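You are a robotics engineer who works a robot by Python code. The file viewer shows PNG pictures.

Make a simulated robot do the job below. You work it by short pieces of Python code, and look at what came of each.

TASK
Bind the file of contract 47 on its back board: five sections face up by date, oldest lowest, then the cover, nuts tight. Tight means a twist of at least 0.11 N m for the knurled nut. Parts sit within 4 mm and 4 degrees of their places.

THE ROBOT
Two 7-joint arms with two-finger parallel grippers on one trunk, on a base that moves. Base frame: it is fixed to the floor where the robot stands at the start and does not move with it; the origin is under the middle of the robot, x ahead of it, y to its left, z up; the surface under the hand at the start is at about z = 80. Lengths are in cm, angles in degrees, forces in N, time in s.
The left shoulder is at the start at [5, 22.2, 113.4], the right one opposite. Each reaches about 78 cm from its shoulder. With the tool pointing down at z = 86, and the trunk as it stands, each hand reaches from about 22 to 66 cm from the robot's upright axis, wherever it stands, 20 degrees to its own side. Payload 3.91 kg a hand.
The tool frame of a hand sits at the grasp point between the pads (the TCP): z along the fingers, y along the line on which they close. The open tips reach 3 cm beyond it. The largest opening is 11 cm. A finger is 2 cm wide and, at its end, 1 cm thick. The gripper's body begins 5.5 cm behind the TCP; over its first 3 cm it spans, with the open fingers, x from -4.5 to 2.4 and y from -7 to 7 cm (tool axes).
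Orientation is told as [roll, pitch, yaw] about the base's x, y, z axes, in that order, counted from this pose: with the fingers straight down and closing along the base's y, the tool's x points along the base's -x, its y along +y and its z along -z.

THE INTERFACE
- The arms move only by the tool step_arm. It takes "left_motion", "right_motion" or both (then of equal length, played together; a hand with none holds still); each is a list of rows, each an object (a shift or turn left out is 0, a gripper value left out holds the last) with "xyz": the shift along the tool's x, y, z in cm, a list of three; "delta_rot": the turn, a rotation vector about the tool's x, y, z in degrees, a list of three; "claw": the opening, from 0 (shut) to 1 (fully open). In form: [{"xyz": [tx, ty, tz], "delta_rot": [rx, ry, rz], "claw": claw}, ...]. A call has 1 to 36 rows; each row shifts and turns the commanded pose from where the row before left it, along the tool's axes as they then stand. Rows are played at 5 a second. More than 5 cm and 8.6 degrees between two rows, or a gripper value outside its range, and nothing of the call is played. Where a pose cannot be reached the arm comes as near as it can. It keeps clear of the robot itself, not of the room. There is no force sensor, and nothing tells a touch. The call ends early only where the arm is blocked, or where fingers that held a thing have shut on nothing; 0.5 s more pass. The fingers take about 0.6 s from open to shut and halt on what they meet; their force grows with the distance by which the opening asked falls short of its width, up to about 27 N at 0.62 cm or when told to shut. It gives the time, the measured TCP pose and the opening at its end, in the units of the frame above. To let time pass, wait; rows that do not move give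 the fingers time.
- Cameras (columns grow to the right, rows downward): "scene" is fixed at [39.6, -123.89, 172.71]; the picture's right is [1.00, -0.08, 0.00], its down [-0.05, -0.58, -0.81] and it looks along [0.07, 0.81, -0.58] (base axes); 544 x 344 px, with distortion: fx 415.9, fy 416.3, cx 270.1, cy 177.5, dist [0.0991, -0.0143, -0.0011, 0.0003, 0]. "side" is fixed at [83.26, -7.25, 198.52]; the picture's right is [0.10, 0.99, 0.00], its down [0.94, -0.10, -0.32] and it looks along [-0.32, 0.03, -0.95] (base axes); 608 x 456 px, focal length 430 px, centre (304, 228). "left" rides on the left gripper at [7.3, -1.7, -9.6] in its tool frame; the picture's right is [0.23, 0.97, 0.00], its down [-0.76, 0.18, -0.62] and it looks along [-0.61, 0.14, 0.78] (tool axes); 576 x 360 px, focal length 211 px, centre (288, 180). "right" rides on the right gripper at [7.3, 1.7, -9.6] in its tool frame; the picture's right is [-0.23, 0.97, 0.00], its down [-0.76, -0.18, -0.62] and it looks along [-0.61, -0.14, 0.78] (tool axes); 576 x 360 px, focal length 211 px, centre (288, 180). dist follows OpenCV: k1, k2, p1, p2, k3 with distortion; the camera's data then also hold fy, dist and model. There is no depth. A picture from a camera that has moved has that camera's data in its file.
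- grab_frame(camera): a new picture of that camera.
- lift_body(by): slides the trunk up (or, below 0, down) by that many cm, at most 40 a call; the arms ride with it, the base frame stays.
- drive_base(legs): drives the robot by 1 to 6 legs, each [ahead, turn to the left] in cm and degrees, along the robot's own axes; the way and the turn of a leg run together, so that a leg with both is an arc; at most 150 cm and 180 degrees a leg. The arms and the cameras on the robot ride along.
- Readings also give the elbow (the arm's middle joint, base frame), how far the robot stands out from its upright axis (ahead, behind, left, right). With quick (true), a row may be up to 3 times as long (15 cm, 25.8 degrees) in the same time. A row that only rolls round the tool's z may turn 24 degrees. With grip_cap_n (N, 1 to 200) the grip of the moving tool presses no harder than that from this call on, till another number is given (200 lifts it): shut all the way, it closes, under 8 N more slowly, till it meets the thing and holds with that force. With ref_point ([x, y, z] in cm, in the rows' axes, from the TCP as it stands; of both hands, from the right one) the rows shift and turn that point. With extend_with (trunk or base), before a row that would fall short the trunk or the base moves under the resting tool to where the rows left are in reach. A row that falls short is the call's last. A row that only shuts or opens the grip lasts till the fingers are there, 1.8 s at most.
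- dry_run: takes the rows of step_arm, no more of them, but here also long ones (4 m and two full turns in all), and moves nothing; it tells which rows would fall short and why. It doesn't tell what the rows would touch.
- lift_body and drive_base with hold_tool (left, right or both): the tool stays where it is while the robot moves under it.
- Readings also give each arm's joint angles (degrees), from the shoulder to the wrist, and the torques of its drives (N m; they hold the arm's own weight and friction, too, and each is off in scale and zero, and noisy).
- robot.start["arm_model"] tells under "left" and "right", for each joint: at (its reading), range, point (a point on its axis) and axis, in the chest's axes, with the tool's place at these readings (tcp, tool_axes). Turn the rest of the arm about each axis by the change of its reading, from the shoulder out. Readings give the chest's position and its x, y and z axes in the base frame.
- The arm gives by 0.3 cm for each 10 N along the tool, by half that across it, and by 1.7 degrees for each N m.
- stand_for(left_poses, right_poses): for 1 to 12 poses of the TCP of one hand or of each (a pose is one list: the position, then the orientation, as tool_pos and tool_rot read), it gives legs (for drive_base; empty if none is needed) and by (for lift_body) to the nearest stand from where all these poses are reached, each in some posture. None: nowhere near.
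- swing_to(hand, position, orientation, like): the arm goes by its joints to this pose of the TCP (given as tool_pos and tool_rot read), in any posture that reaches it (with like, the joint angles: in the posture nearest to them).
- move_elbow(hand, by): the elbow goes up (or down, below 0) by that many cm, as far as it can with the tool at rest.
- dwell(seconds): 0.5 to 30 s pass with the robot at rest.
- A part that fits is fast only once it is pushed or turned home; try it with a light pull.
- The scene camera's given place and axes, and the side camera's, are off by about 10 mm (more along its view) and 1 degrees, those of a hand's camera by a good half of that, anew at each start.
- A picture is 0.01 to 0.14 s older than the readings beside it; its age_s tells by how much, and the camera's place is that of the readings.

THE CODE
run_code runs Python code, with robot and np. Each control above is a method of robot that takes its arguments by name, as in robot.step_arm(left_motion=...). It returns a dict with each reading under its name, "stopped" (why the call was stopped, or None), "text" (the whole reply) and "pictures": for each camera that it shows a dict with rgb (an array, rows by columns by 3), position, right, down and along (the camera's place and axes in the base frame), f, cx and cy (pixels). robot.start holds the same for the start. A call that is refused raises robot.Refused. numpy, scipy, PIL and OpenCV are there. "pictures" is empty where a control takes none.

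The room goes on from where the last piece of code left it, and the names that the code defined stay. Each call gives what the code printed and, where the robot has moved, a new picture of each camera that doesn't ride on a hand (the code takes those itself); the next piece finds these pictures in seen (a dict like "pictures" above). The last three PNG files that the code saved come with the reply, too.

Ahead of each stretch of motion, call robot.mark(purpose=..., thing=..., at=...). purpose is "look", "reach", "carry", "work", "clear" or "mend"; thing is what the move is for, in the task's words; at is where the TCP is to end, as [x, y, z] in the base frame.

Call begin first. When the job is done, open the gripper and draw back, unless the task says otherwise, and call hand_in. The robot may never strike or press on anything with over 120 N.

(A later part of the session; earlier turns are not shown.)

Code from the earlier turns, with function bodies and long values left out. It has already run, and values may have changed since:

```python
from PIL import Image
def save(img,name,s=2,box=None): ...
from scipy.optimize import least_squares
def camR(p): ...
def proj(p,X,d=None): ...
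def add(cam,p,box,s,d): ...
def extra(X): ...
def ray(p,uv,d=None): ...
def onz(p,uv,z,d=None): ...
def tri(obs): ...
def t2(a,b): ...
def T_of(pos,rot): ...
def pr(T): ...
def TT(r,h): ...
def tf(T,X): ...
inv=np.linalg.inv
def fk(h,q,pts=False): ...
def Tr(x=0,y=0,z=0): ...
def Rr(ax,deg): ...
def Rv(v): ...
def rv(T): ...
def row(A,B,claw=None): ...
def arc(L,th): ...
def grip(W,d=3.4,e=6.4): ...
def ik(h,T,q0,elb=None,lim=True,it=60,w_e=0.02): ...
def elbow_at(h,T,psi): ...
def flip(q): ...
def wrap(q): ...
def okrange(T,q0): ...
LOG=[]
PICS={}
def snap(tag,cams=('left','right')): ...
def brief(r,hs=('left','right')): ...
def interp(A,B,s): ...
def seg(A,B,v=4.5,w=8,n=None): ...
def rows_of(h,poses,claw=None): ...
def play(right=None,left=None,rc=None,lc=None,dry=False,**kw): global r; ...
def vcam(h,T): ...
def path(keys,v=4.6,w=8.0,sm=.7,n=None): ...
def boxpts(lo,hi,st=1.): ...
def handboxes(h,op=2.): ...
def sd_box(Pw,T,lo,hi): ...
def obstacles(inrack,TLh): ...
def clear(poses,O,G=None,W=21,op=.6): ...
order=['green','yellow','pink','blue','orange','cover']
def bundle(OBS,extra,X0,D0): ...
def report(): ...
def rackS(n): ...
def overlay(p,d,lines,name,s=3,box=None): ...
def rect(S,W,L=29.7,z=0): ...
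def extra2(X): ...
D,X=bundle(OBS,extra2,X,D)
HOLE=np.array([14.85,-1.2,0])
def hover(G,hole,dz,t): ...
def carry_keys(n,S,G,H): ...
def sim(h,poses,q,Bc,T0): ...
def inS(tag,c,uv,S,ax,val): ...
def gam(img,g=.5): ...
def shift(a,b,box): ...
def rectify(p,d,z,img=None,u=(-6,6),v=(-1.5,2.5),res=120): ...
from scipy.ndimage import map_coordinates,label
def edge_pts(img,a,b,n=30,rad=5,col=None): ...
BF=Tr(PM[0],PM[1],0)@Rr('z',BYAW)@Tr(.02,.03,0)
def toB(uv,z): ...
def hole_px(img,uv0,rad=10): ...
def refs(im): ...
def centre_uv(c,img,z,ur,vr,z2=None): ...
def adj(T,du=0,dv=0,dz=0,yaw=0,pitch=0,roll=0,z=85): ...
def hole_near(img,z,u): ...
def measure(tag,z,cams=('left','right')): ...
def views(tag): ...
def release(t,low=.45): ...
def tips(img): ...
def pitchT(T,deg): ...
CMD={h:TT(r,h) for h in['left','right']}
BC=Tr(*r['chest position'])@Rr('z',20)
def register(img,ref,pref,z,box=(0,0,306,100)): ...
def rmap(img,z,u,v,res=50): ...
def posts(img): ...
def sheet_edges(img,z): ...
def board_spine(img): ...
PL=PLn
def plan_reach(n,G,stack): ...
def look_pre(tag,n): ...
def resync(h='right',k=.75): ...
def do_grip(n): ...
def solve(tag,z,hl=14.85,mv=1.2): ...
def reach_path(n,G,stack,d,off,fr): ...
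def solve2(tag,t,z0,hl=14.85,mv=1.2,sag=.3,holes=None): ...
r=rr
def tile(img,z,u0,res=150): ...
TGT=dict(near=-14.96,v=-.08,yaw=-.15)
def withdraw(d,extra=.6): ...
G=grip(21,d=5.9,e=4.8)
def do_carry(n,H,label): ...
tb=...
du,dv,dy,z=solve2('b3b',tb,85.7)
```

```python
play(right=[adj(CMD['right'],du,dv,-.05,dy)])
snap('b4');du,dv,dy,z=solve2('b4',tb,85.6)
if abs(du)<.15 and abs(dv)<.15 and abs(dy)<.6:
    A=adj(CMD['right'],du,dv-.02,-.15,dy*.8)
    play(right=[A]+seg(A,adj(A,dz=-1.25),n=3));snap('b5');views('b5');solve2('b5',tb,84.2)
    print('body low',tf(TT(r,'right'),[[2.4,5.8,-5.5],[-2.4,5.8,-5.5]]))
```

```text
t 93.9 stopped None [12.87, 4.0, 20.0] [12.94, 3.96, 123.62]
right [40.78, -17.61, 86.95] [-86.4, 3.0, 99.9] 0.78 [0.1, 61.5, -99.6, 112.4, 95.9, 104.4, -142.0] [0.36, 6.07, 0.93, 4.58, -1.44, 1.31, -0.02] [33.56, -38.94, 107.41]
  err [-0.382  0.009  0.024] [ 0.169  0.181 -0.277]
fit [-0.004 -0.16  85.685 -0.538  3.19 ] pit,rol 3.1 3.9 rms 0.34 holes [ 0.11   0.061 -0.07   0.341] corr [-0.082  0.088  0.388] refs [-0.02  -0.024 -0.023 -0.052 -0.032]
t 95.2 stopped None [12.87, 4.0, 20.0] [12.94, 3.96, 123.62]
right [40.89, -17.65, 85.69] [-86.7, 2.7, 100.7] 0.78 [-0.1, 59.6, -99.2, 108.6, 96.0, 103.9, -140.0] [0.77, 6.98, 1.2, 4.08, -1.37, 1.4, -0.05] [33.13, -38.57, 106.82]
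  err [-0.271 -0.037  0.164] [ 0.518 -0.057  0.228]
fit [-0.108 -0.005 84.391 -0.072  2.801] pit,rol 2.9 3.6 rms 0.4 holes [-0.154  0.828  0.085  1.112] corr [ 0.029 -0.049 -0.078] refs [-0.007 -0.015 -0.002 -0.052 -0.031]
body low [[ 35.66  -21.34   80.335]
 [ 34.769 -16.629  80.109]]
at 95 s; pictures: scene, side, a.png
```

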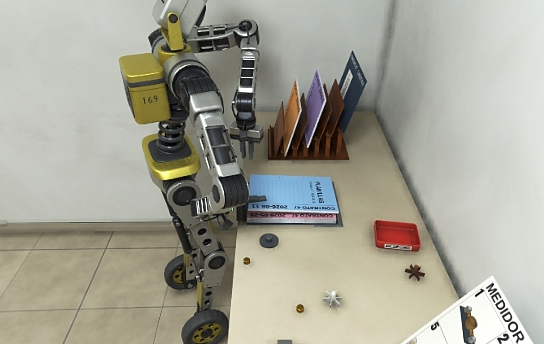

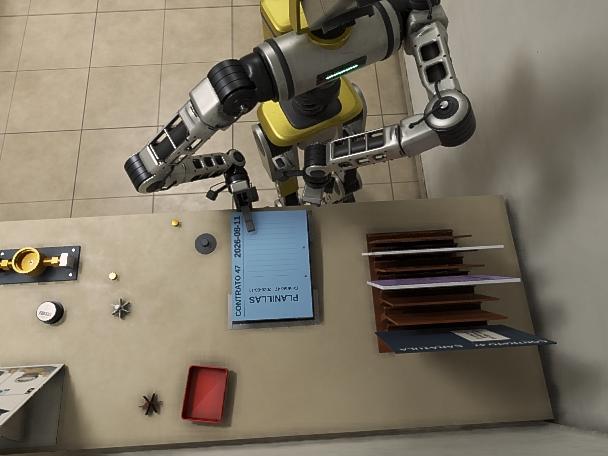

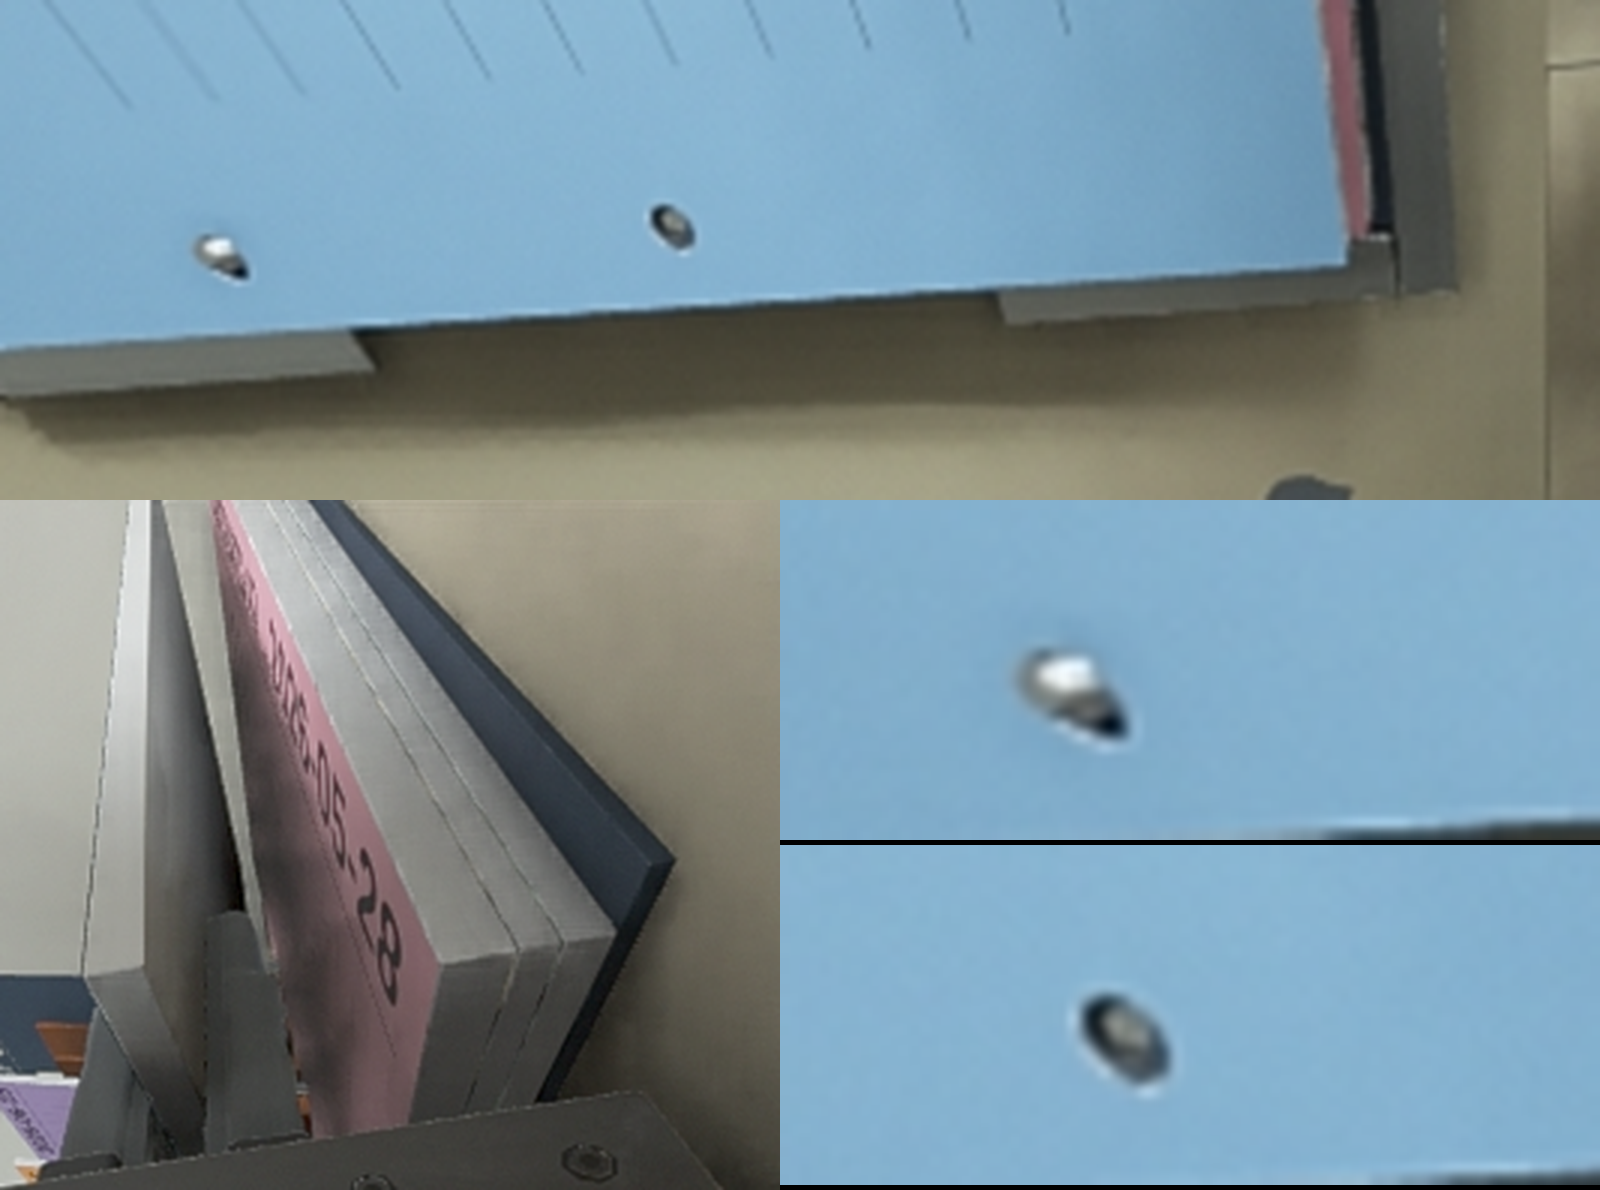

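```python
A=adj(CMD['right'],0,-.05,-.22)
play(right=[A]*3,rc=np.array([0,2.3,3.4])/11)
snap('b6');views('b6')
```

```text
t 96.1 stopped None [12.87, 4.0, 20.0] [12.89, 3.96, 123.63]
right [40.89, -17.78, 85.48] [-86.9, 3.0, 100.4] 3.34 [-0.1, 59.4, -99.0, 108.2, 96.2, 103.8, -140.0] [-0.67, 5.3, 0.22, 3.35, -0.61, 0.07, -0.1] [33.13, -38.47, 106.81]
  err [-0.268 -0.117  0.174] [ 0.259 -0.309 -0.061]
at 96 s; pictures: scene, side, a.png
```

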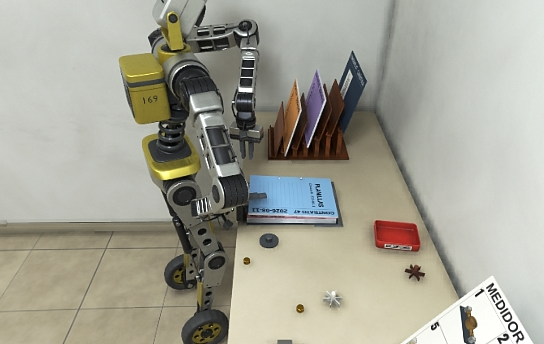

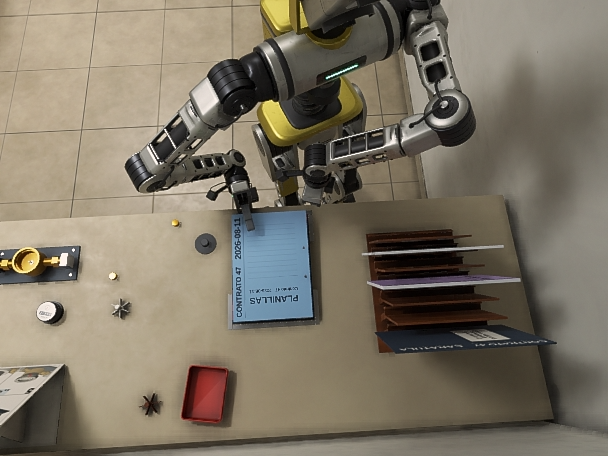

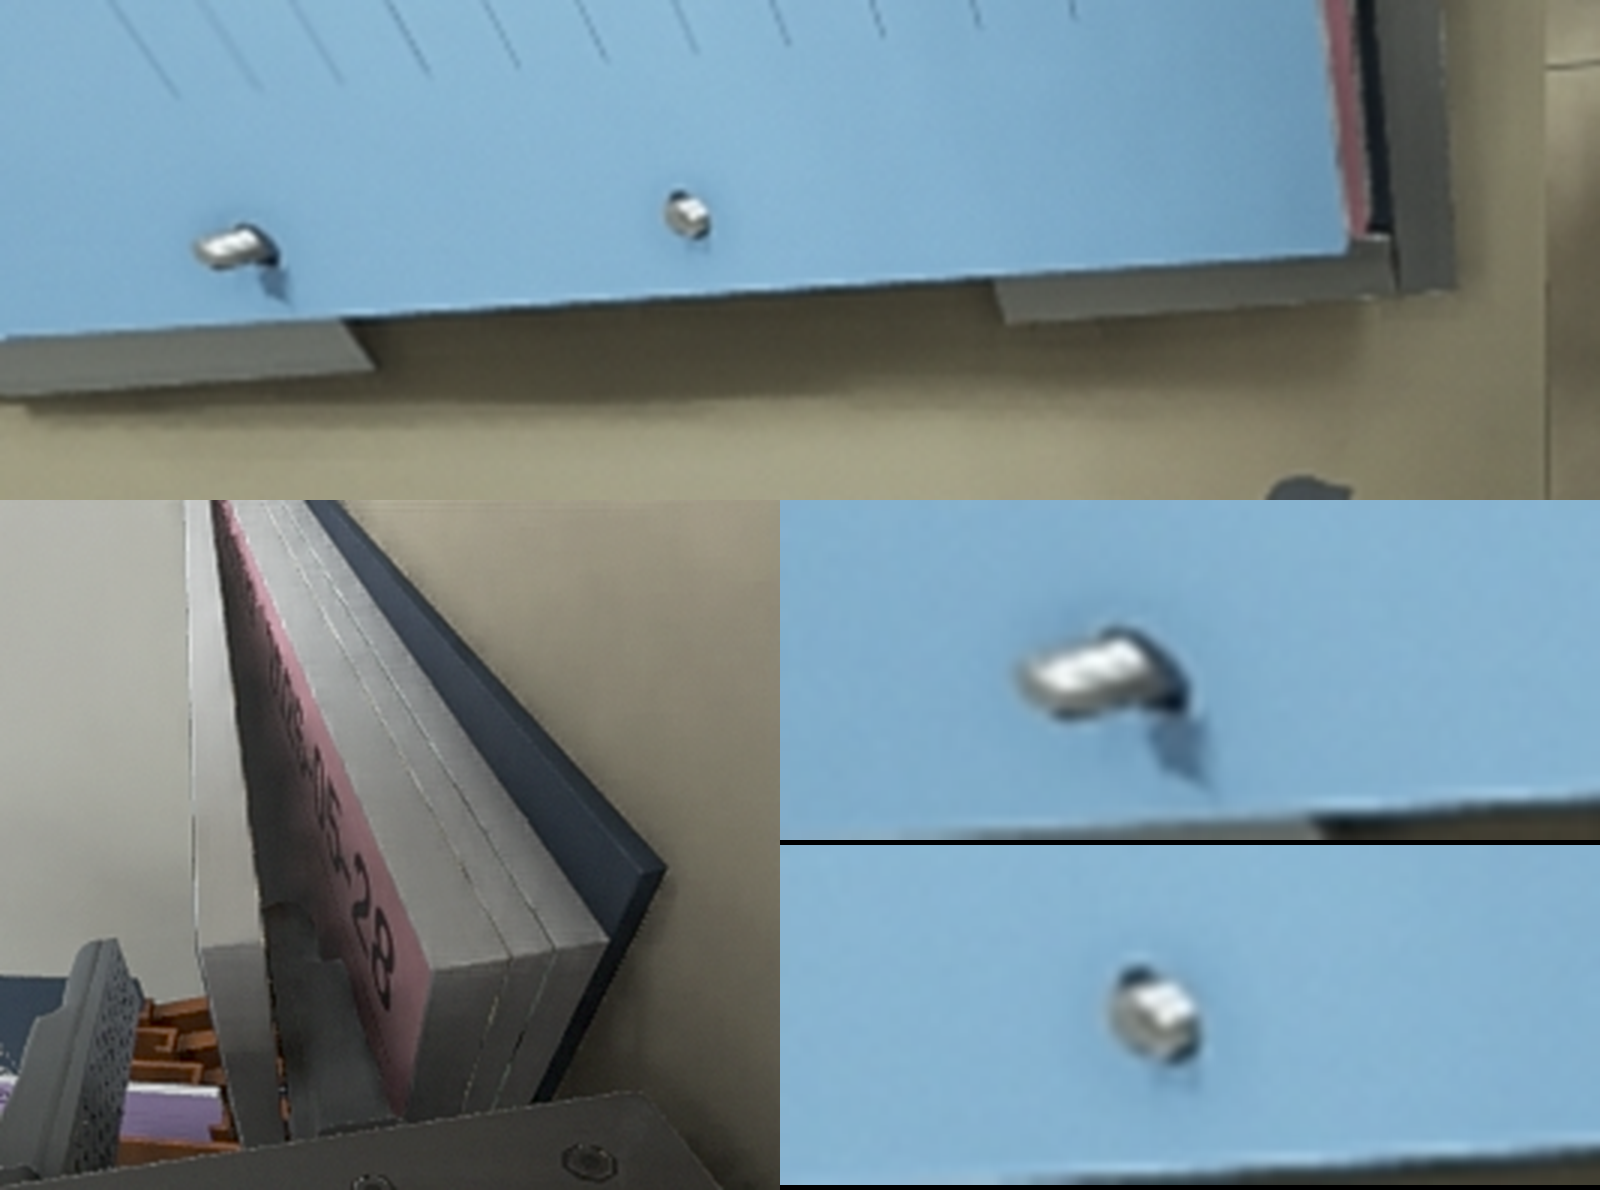

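```python
withdraw(6.0)
snap('b7');views('b7');im=PICS['b7','left']['rgb'];print(tips(im)-tips(PL['rgb']),refs(im)-refs(PL['rgb']))
resync(k=.9)
G=grip(21,d=4.6,e=1.9);S,W=rackS('orange')
O=obstacles(order[4:]+['purple'],CMD['left']);O['stack']=[(BF,[-15.3,-20.4,79],[15.3,1.8,82.92])]
ps=reach_path('orange',G,82.92,4.6,[5,-5,-1],.5)
qs,e,el=sim('right',ps+[S@G],r['right_joint angles'],BC,CMD['right']);print(qs[::3].round(),qs[-1].round(),e.max(),clear(ps,O,op=2.3))
H=adj(hover(G,HOLE,1.0,.5),.25,-.2,0,-1.2,1,4.6)
ks=carry_keys('orange',S,G,Tr(0,0,1.6)@H)+[H];p2=path(ks[1:],sm=.5)
print(clear([ks[0]]+p2,obstacles(order[5:]+['purple'],CMD['left']),G,W),H[:3,3])
q2,e,el=sim('right',p2,qs[-1],BC,ks[0]);print(q2[::3].round(),q2[-1].round(),e.max())
print(play(right=ps+ks+[Tr(0,0,-2)@H,Tr(-4.5,-5,-2)@H],dry=True))
```

```text
t 98.4 stopped None [12.87, 4.0, 20.0] [12.85, 3.89, 123.56]
right [33.64, -16.92, 85.3] [-86.6, 3.1, 100.3] 4.0 [-24.3, 52.8, -80.6, 104.8, 82.3, 101.6, -143.1] [-2.86, 5.07, -0.74, 3.31, -0.63, 0.55, -0.03] [25.55, -39.08, 105.64]
  err [-0.23   0.323 -0.006] [ 0.106 -0.033 -0.177]
[-0.039  0.016 -0.071  0.01 ] [ 0.027  0.004 -0.037 -0.066 -0.052]
[[ -23.   56.  -80.  109.   83.  101. -144.]
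 [ -15.   72.  -75.  121.   84.   90. -149.]
 [  -5.   81.  -70.  118.   76.   73. -149.]
 [   5.   85.  -64.  114.   61.   54. -142.]
 [  17.   84.  -59.  115.   33.   36. -126.]
 [  45.   75.  -68.  112.  -17.   30.  -83.]
 [  57.   53.  -82.  105.  -34.   18.  -69.]] [ 57.  53. -82. 105. -34.  18. -69.] 0.0004016003418922815 {'orange': (1.9, 17), 'cover': (15.5, 17), 'purple': (5.3, 17), 'table': (3.7, 0), 'posts': (13.1, 7), 'left': (6.6, 4), 'stack': (1.7, 0)}
{'cover': (10.6, 18), 'purple': (3.3, 0), 'table': (2.0, 23), 'posts': (1.2, 23), 'left': (3.4, 21)} [ 39.303 -20.501  87.394]
[[  61.   59.  -81.  110.  -33.   20.  -66.]
 [  48.   82.  -70.  113.  -16.   37.  -84.]
 [  44.   98.  -73.  105.   -2.   60. -100.]
 [  41.  104.  -88.  101.   19.   68. -114.]
 [  39.  104. -104.  106.   41.   72. -125.]
 [  35.   97. -118.  112.   62.   82. -137.]
 [  27.   82. -127.  116.   80.   99. -144.]
 [  16.   64. -124.  113.   96.  115. -140.]] [  13.   61. -120.  110.   98.  115. -138.] 0.13107338867022522
every row is in reach
at 98 s; pictures: scene, side, a.png
```

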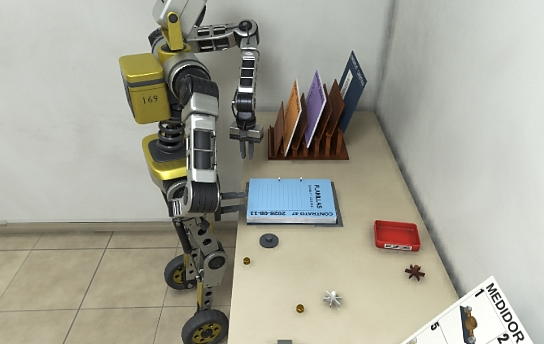

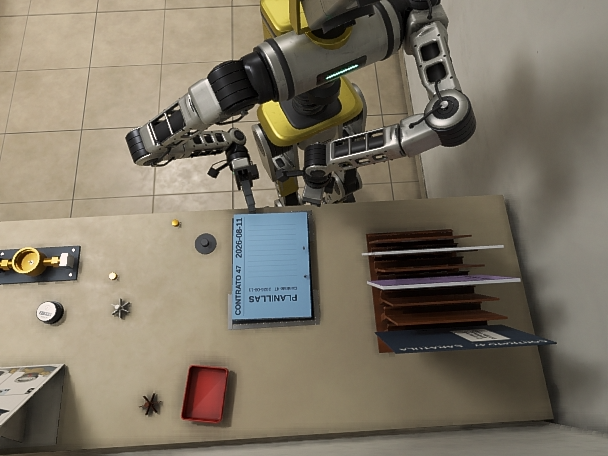

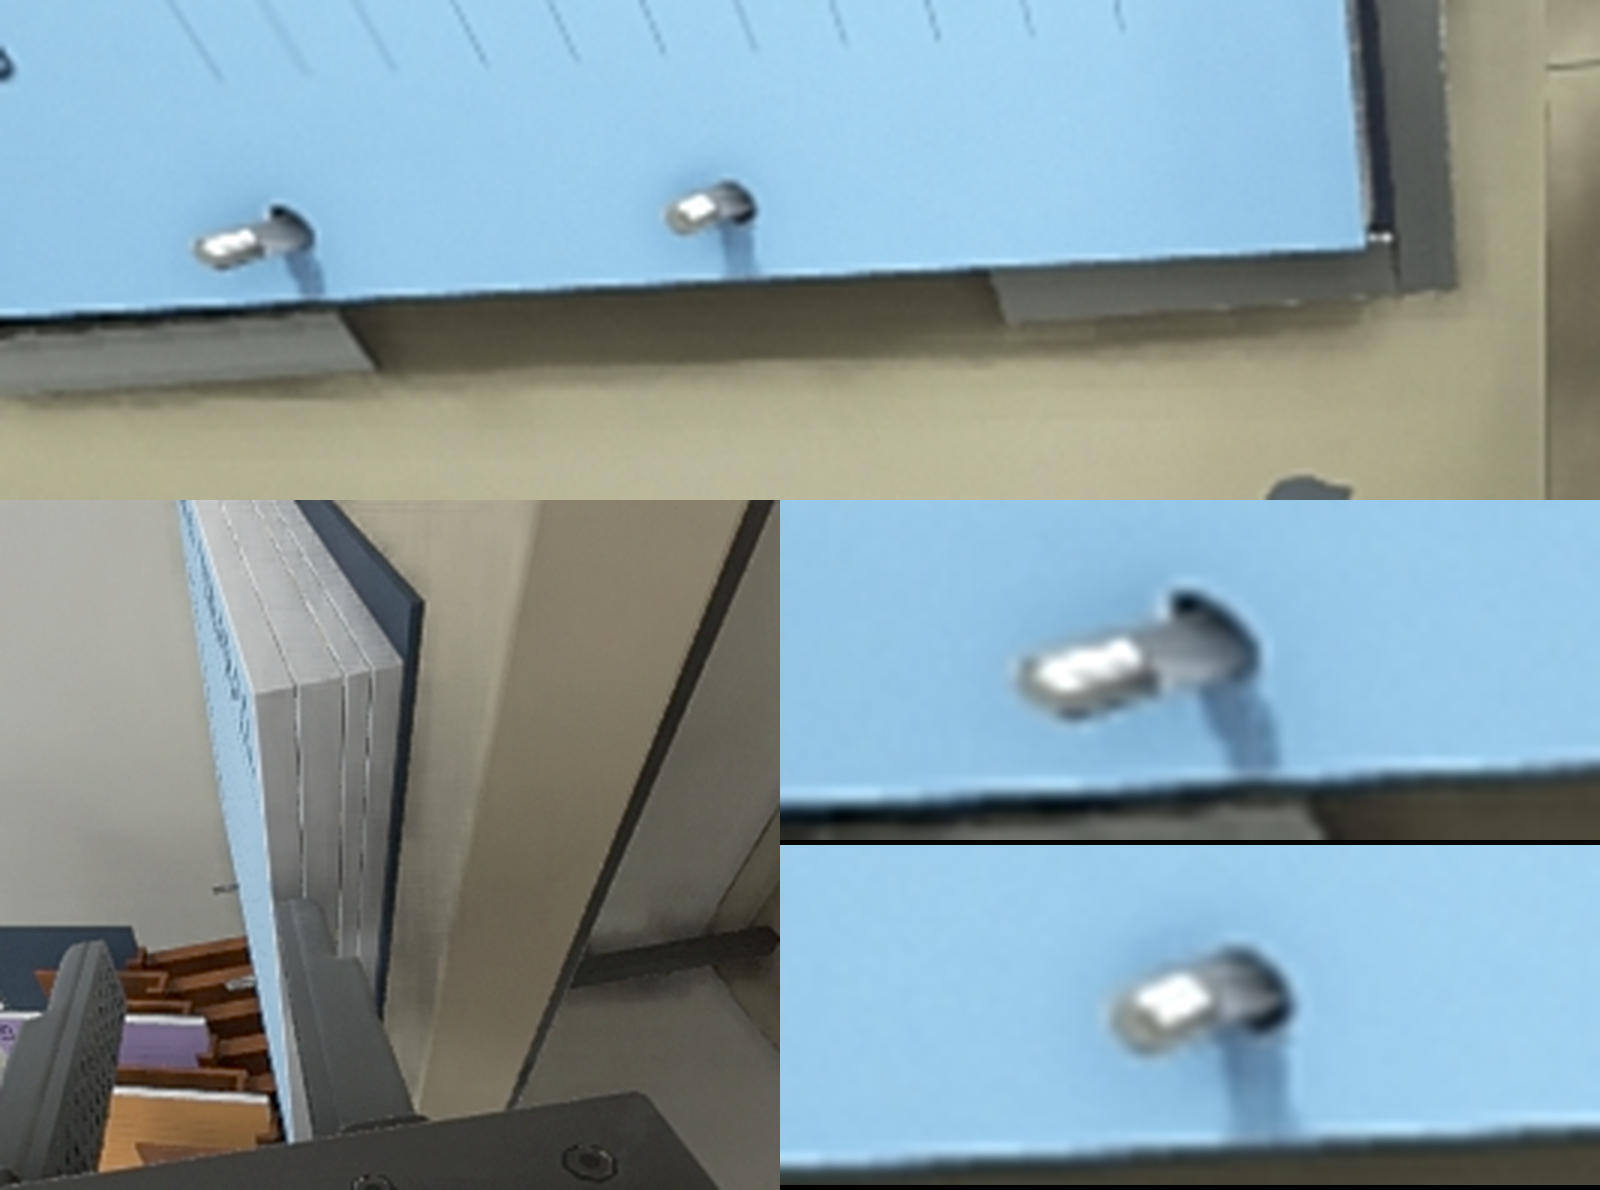

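```python
robot.mark(purpose='reach',thing='section of 2026-10-06 (orange)',at=(S@G)[:3,3].tolist())
play(right=ps,rc=[.28]+[.2]*(len(ps)-1));look_pre('o0','orange')
```

```text
t 102.5 stopped None [12.87, 4.0, 20.0] [12.77, 3.89, 123.66]
right [57.77, 6.94, 103.49] [-45.7, 69.2, -136.7] 2.21 [50.7, 65.6, -73.5, 110.9, -28.7, 24.8, -74.0] [7.94, 3.88, 5.55, 2.77, 0.41, -0.1, -0.02] [44.67, -36.04, 115.24]
  err [-0.36  -0.257  0.014] [ 0.122 -0.284  0.033]
at 102 s; pictures: scene, side, a.png
```

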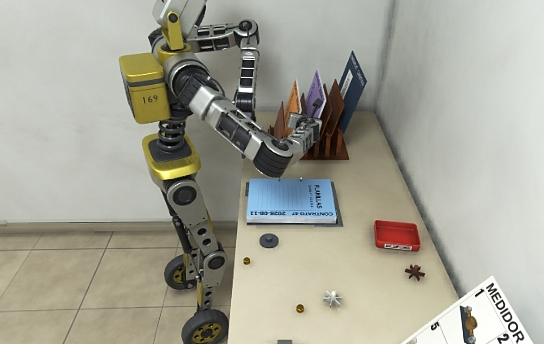

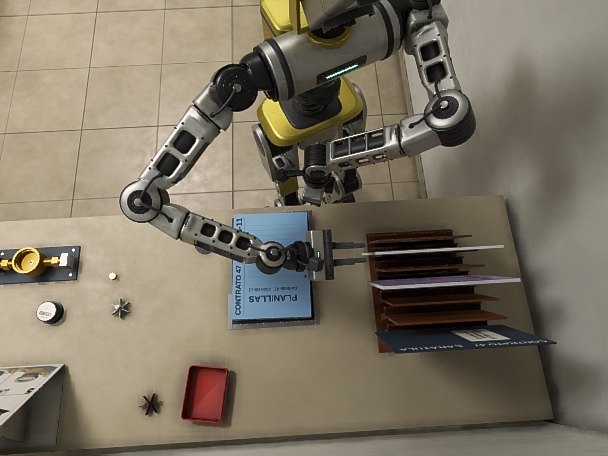

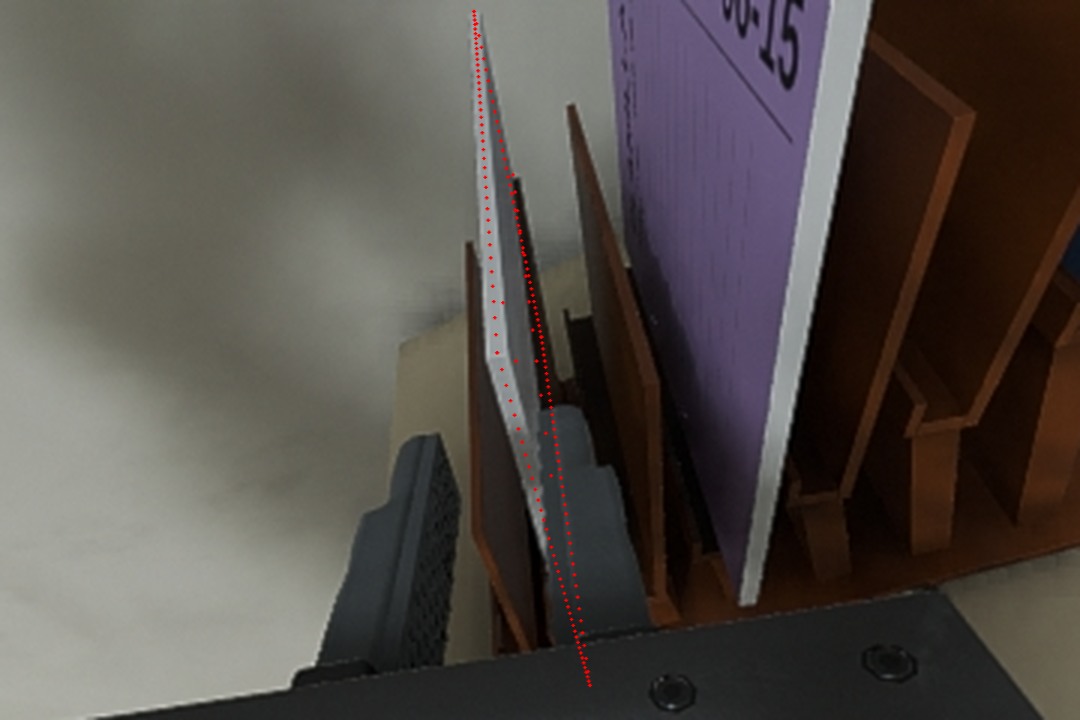

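```python
def resync(h='right',k=.85,kr=.3):
    M=TT(r,h);p=CMD[h][:3,3]*(1-k)+M[:3,3]*k;CMD[h]=interp(CMD[h],M,kr);CMD[h][:3,3]=p
_edge=edge_pts
def edge_pts(img,a,b,n=30,rad=5,col=None):
    if col is not None and len(set(np.round(col,3)))>1: col=np.array(col)-np.mean(col)
    return _edge(img,a,b,n,rad,col)
import types
def edge_in(img,a,b,n,rad,inside):
    a=np.array(a,float);b=np.array(b,float);t=(b-a)/np.linalg.norm(b-a);nn=np.array([-t[1],t[0]])
    if nn@(np.array(inside)-a)>0: nn=-nn
    s=np.arange(-rad-3,rad+.01,.1);I=img.astype(float);out=[]
    for c in np.linspace(a,b,n):
        xy=c+s[:,None]*nn-.5;p=np.stack([map_coordinates(I[...,k],[xy[:,1],xy[:,0]],order=1,mode='nearest') for k in range(3)],1)
        ch=p-p.mean(1,keepdims=True);cb=ch[:20].mean(0);f=ch@cb/(cb@cb);out.append(c+s[np.argmax(f<.5)]*nn)
    return np.array(out)
def solve3(tag,t,z0,hl=14.85,mv=1.2,sag=.3,holes=None,rd=None):
    img=PICS[tag,'left']['rgb'];dr=refs(img)-refs(PL['rgb'])
    h=np.array(holes if holes is not None else [hole_near(img,z0-u*.03,u)[0] for u in(-4,4)])
    n=-(BF[:3,:3].T@TT(rd or r,'right')[:3,1]);pit=np.degrees(np.arctan2(n[0],n[2]))+sag;rol=np.degrees(np.arcsin(n[1]))+sag
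    def F(x): return BF@Tr(*x[:3])@Rr('z',x[3])@Rr('y',x[4])@Rr('x',-rol)
    q=lambda x,uv:proj(PL,tf(F(x),np.c_[np.array(uv),np.zeros(len(uv))]),D['left'])
    def ld(pts,ab):
        d=ab[1]-ab[0];d=d/np.linalg.norm(d);return (pts-ab[0])@[-d[1],d[0]]
    NE=[(-hl,-1.6),(-hl,.7)];SE=[(-9,mv),(4,mv)];ne=se=None
    def res(x):
        o=[(q(x,[(-4,0),(4,0)])-h).ravel()/.3,[(x[4]-pit)/.4,(x[2]-z0)/.5]]
        if ne is not None:o+=[ld(ne,q(x,NE))/.7,ld(se,q(x,SE))/.7]
        return np.concatenate(o)
    x=least_squares(res,[0,0,z0,0,pit]).x
    for it in range(3):
        ne=edge_in(img,*q(x,NE),16,7,(150,30));se=edge_in(img,*q(x,SE),30,3,(150,30));s=least_squares(res,x,loss='soft_l1');x=s.x
    c=tf(inv(BF)@F(x),[0,0,-t*.6]);du=TGT['near']+14.87+dr[:2].mean()-c[0];dv=TGT['v']+dr[2]*.5-.015-c[1];dy=TGT['yaw']-x[3]
    print(tag,'fit',x,'pit,rol',round(pit,1),round(rol,1),'rms',np.std(s.fun).round(2),'holes',s.fun[:4],'corr',np.array([du,dv,dy]));return du,dv,dy,x[2]
at=lambda t:[x for x in LOG if abs(x['time']-t)<.11][0]
for k,t_,z0,tm in[('p5',.87,84.8,75.0),('p8',.87,84.3,77.6),('b2',.78,86.1,92.3),('b3',.78,85.6,93.3),('b4',.78,85.6,93.9),('b5',.78,84.4,95.2)]: solve3(k,t_,z0,rd=at(tm))
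resync();do_grip('orange');snap('o1',['right'])
if r['right_opening']<.7:
    to=r['right_opening']
    H=adj(hover(G,HOLE,1.3,to),.25,-.15,0,-1.2,1,4.4)
    do_carry('orange',H,'section of 2026-10-06 (orange)')
    snap('o2');views('o2');du,dv,dy,z=solve3('o2',to,85.7)
```

```text
p5 fit [-0.208  0.006 84.814 -0.261  2.768] pit,rol 2.8 3.4 rms 0.39 holes [-0.088  1.654  0.015  1.127] corr [ 0.128 -0.084  0.111]
p8 fit [-0.07  -0.07  84.328 -0.34   3.111] pit,rol 3.3 4.3 rms 0.47 holes [-0.425  1.957  0.206  1.24 ] corr [-0.015 -0.009  0.19 ]
b2 fit [-0.576 -0.155 86.048  0.182  3.862] pit,rol 3.8 3.9 rms 0.21 holes [-0.033  0.665 -0.008  0.666] corr [ 0.478  0.054 -0.332]
b3 fit [ 0.321 -0.007 85.565 -0.53   3.12 ] pit,rol 3.2 4.1 rms 0.22 holes [-0.263  0.964  0.119  0.572] corr [-0.4   -0.053  0.38 ]
b4 fit [ 0.082 -0.134 85.603 -0.595  3.022] pit,rol 3.1 4.0 rms 0.23 holes [-0.262  0.781  0.122  0.846] corr [-0.169  0.06   0.445]
b5 fit [-0.035  0.024 84.32  -0.122  2.658] pit,rol 2.9 3.7 rms 0.4 holes [-0.498  1.682  0.239  1.754] corr [-0.045 -0.089 -0.028]
t 104.2 stopped None [12.87, 4.0, 20.0] [12.73, 3.9, 123.66]
right [58.2, 13.74, 102.02] [-46.6, 68.9, -137.5] 0.57 [56.4, 53.0, -80.1, 104.8, -35.1, 18.3, -67.2] [9.57, 2.77, 5.88, 1.79, 0.16, -0.53, -0.17] [48.37, -30.85, 113.44]
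  err [ 0.229 -0.043  0.231] [0.154 0.155 0.073]
t 110.0 stopped None [12.87, 4.0, 20.0] [12.84, 3.94, 123.57]
right [39.67, -20.52, 87.7] [-87.1, 3.9, 101.2] 0.58 [1.4, 65.0, -105.3, 111.6, 94.0, 107.8, -138.5] [0.36, 7.45, 0.31, 3.46, -1.28, 1.39, 0.06] [34.08, -39.99, 109.13]
  err [ 0.358 -0.086  0.034] [-0.061  0.792  0.534]
o2 fit [ 0.109  0.17  85.813  0.432  2.188] pit,rol 2.1 4.8 rms 0.26 holes [-0.003  1.189 -0.008  0.362] corr [-0.232 -0.276 -0.582]
at 110 s; pictures: scene, side, a.png
```

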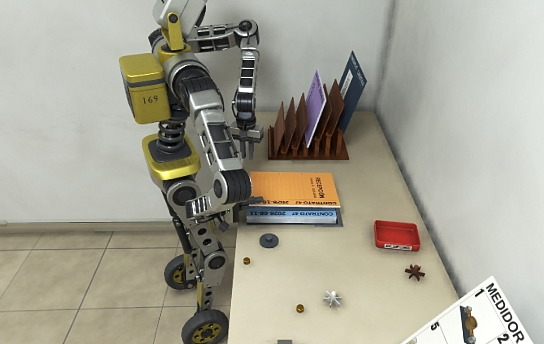

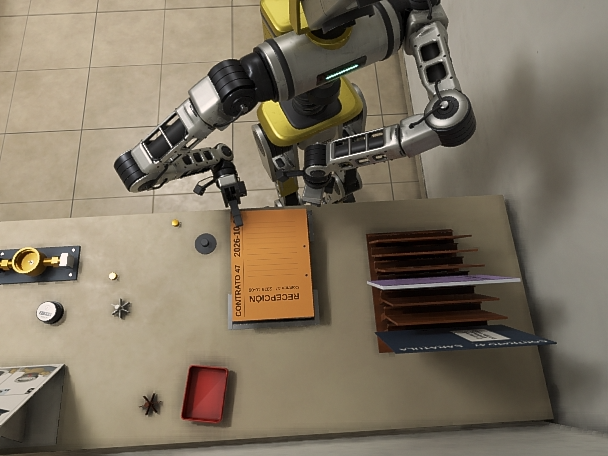

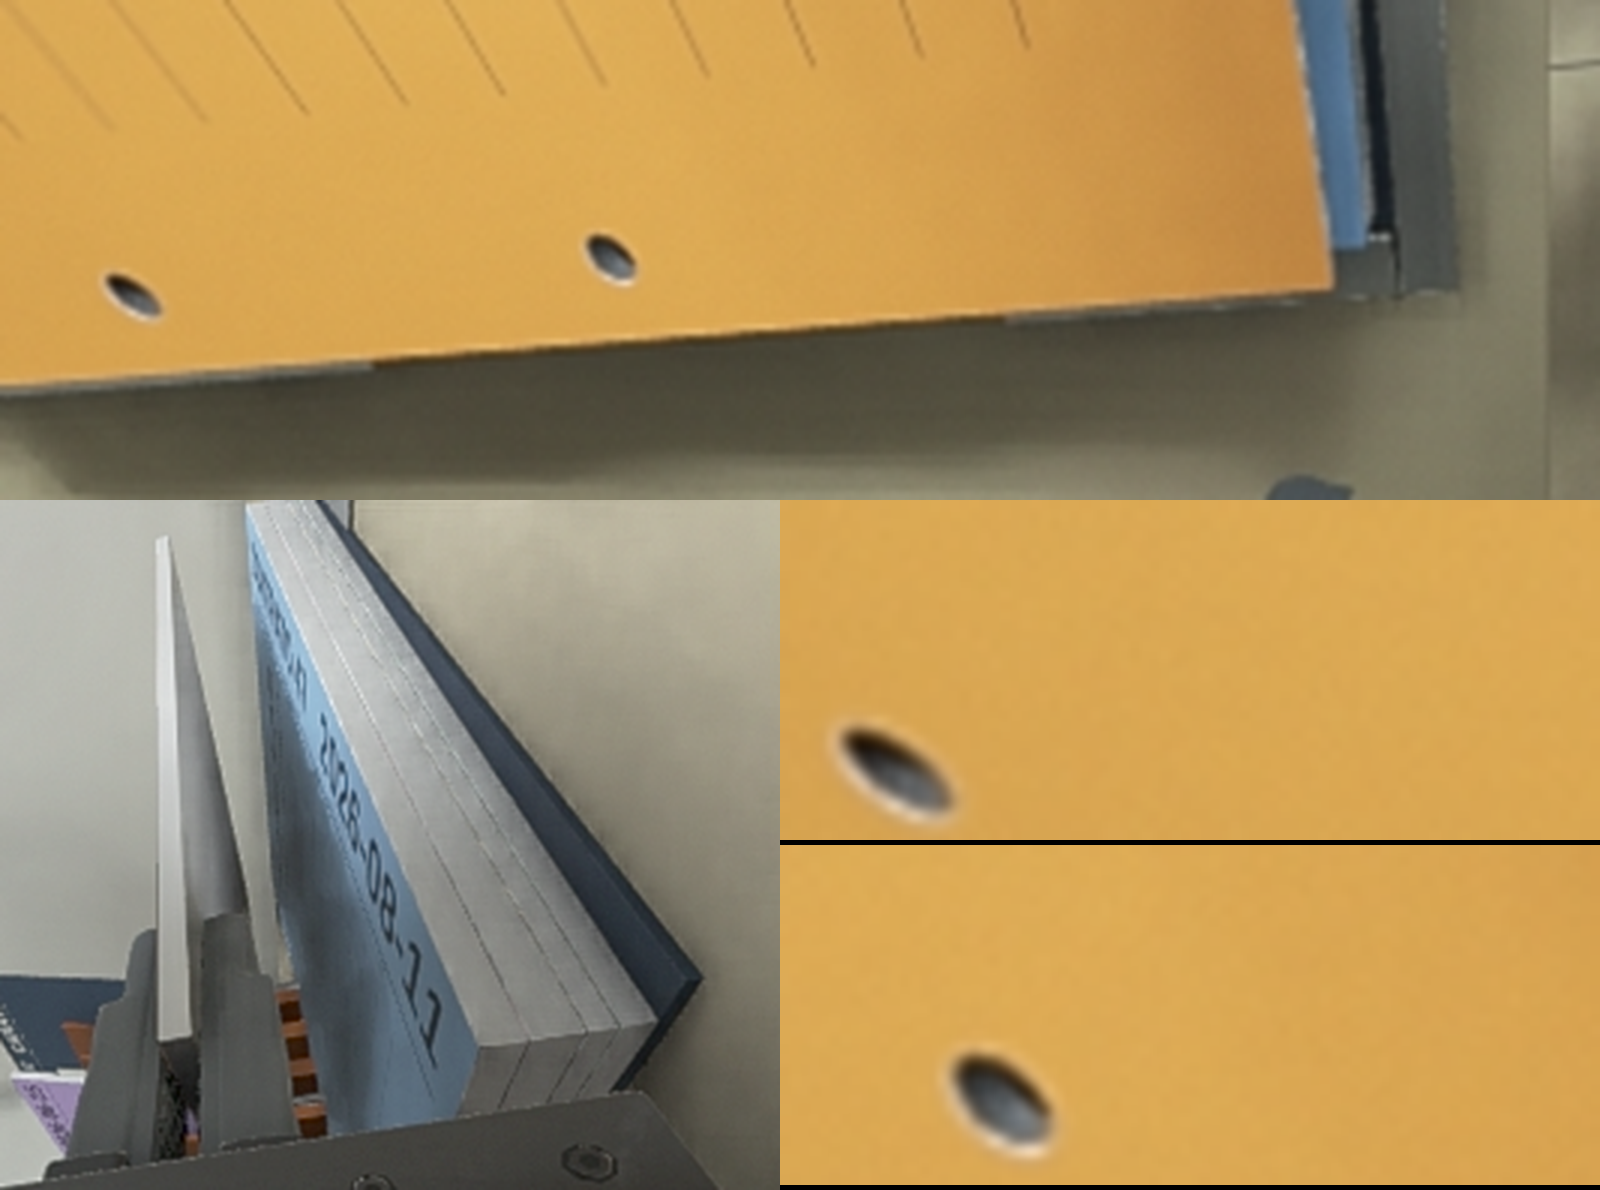

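```python
TGT=dict(near=-14.94,v=-.07,yaw=-.2)
play(right=seg(CMD['right'],adj(CMD['right'],du+.02,dv+.01,-.5,dy,pitch=-1.0),n=2))
snap('o3');du,dv,dy,z=solve3('o3',to,85.3)
if abs(du)<.16 and abs(dv)<.16 and abs(dy)<.6:
    A=adj(CMD['right'],du*.9,dv*.9-.03,-.15,dy*.7)
    play(right=[A]+seg(A,adj(A,dz=84.1-(z-.15)),n=3));snap('o4');views('o4');solve3('o4',to,84.1)
    print('body low',tf(TT(r,'right'),[[2.4,5.8,-5.5],[-2.4,5.8,-5.5]]))
```

```text
t 111.0 stopped None [12.87, 4.0, 20.0] [12.84, 3.94, 123.55]
right [39.26, -20.47, 86.96] [-88.5, 4.2, 100.3] 0.58 [-3.3, 63.0, -100.2, 108.9, 92.6, 107.9, -138.6] [-0.1, 7.32, 0.31, 3.88, -1.21, 1.39, 0.09] [32.74, -39.5, 108.31]
  err [0.391 0.069 0.025] [-0.035  0.363  0.313]
o3 fit [-0.036  0.061 85.495 -0.358  0.82 ] pit,rol 0.8 4.7 rms 0.26 holes [ 0.012  1.267 -0.016  0.317] corr [-0.026 -0.118  0.158]
t 112.3 stopped None [12.87, 4.0, 20.0] [12.84, 3.95, 123.55]
right [39.17, -20.65, 85.53] [-89.0, 3.8, 100.1] 0.58 [-9.6, 60.9, -92.0, 104.7, 90.8, 105.1, -136.4] [-1.57, 6.26, -0.25, 2.95, -0.71, 1.11, -0.07] [31.19, -40.04, 107.77]
  err [ 0.299  0.052 -0.01 ] [ 0.447 -0.058  0.039]
o4 fit [-0.114 -0.09  84.304 -0.446  0.318] pit,rol 0.4 4.2 rms 0.43 holes [-0.199  2.257  0.106  1.243] corr [0.037 0.004 0.246]
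body low [[ 34.143 -24.362  79.998]
 [ 33.303 -19.647  79.68 ]]
at 112 s; pictures: scene, side, a.png
```

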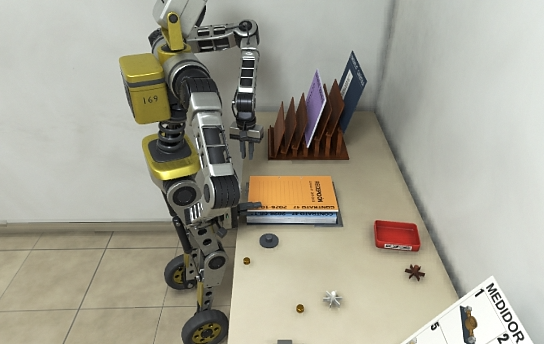

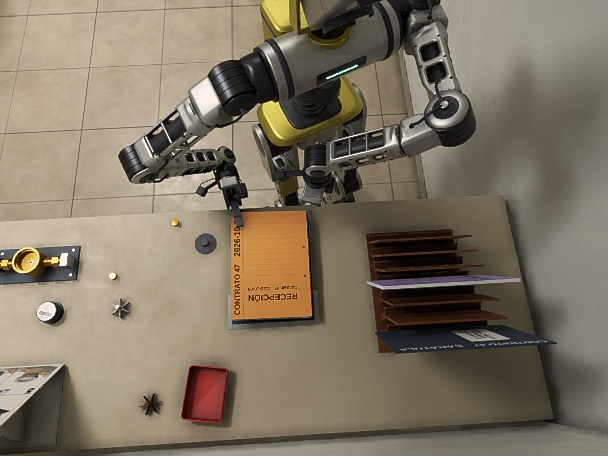

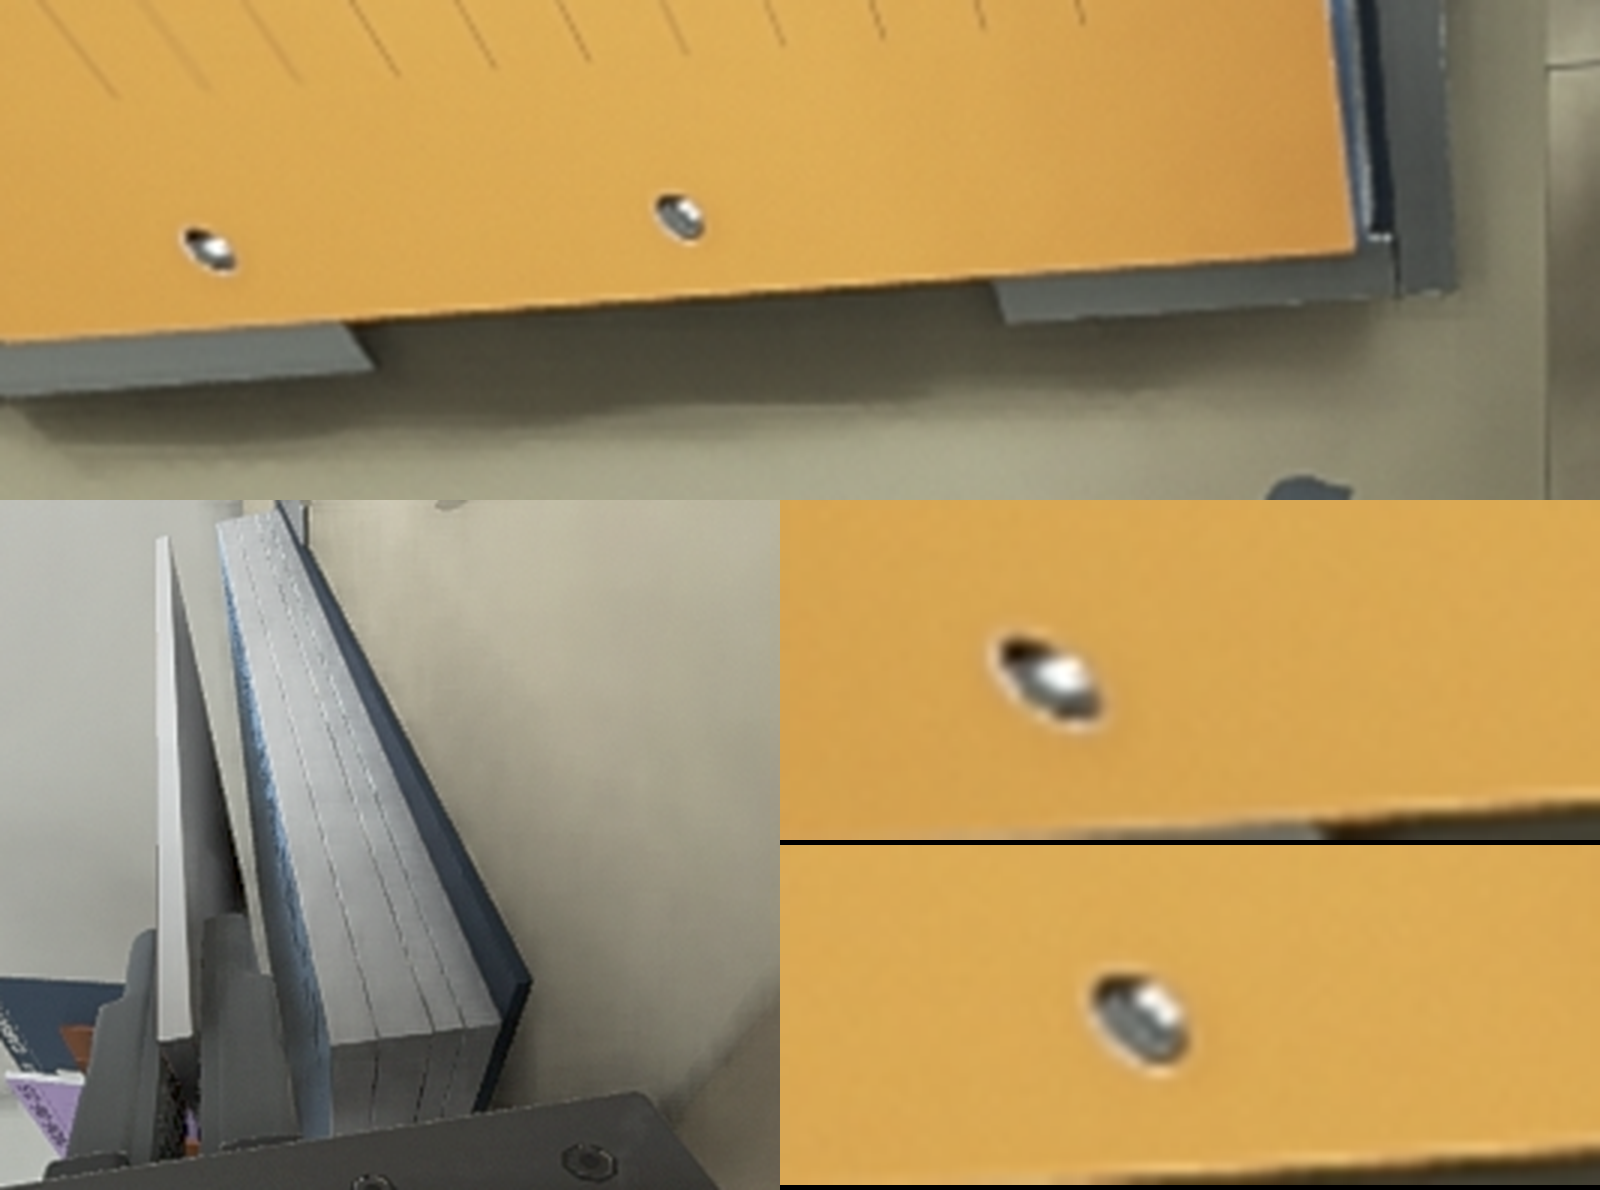

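```python
A=adj(CMD['right'],.04,.04,-.6,.15,roll=1.9,z=84)
play(right=seg(CMD['right'],A,n=2)+[A],rc=np.array([0,0,1.8])/11)
snap('o5');views('o5')
```

```text
t 113.2 stopped None [12.87, 4.0, 20.0] [12.82, 3.94, 123.55]
right [39.17, -20.47, 85.56] [-88.3, 6.0, 100.2] 1.78 [-9.6, 61.2, -92.0, 105.4, 91.3, 104.5, -138.9] [-0.86, 6.45, 0.26, 2.76, -0.61, 0.83, -0.09] [30.98, -39.88, 107.68]
  err [0.208 0.171 0.026] [ 0.055  0.134 -0.073]
at 113 s; pictures: scene, side, a.png
```

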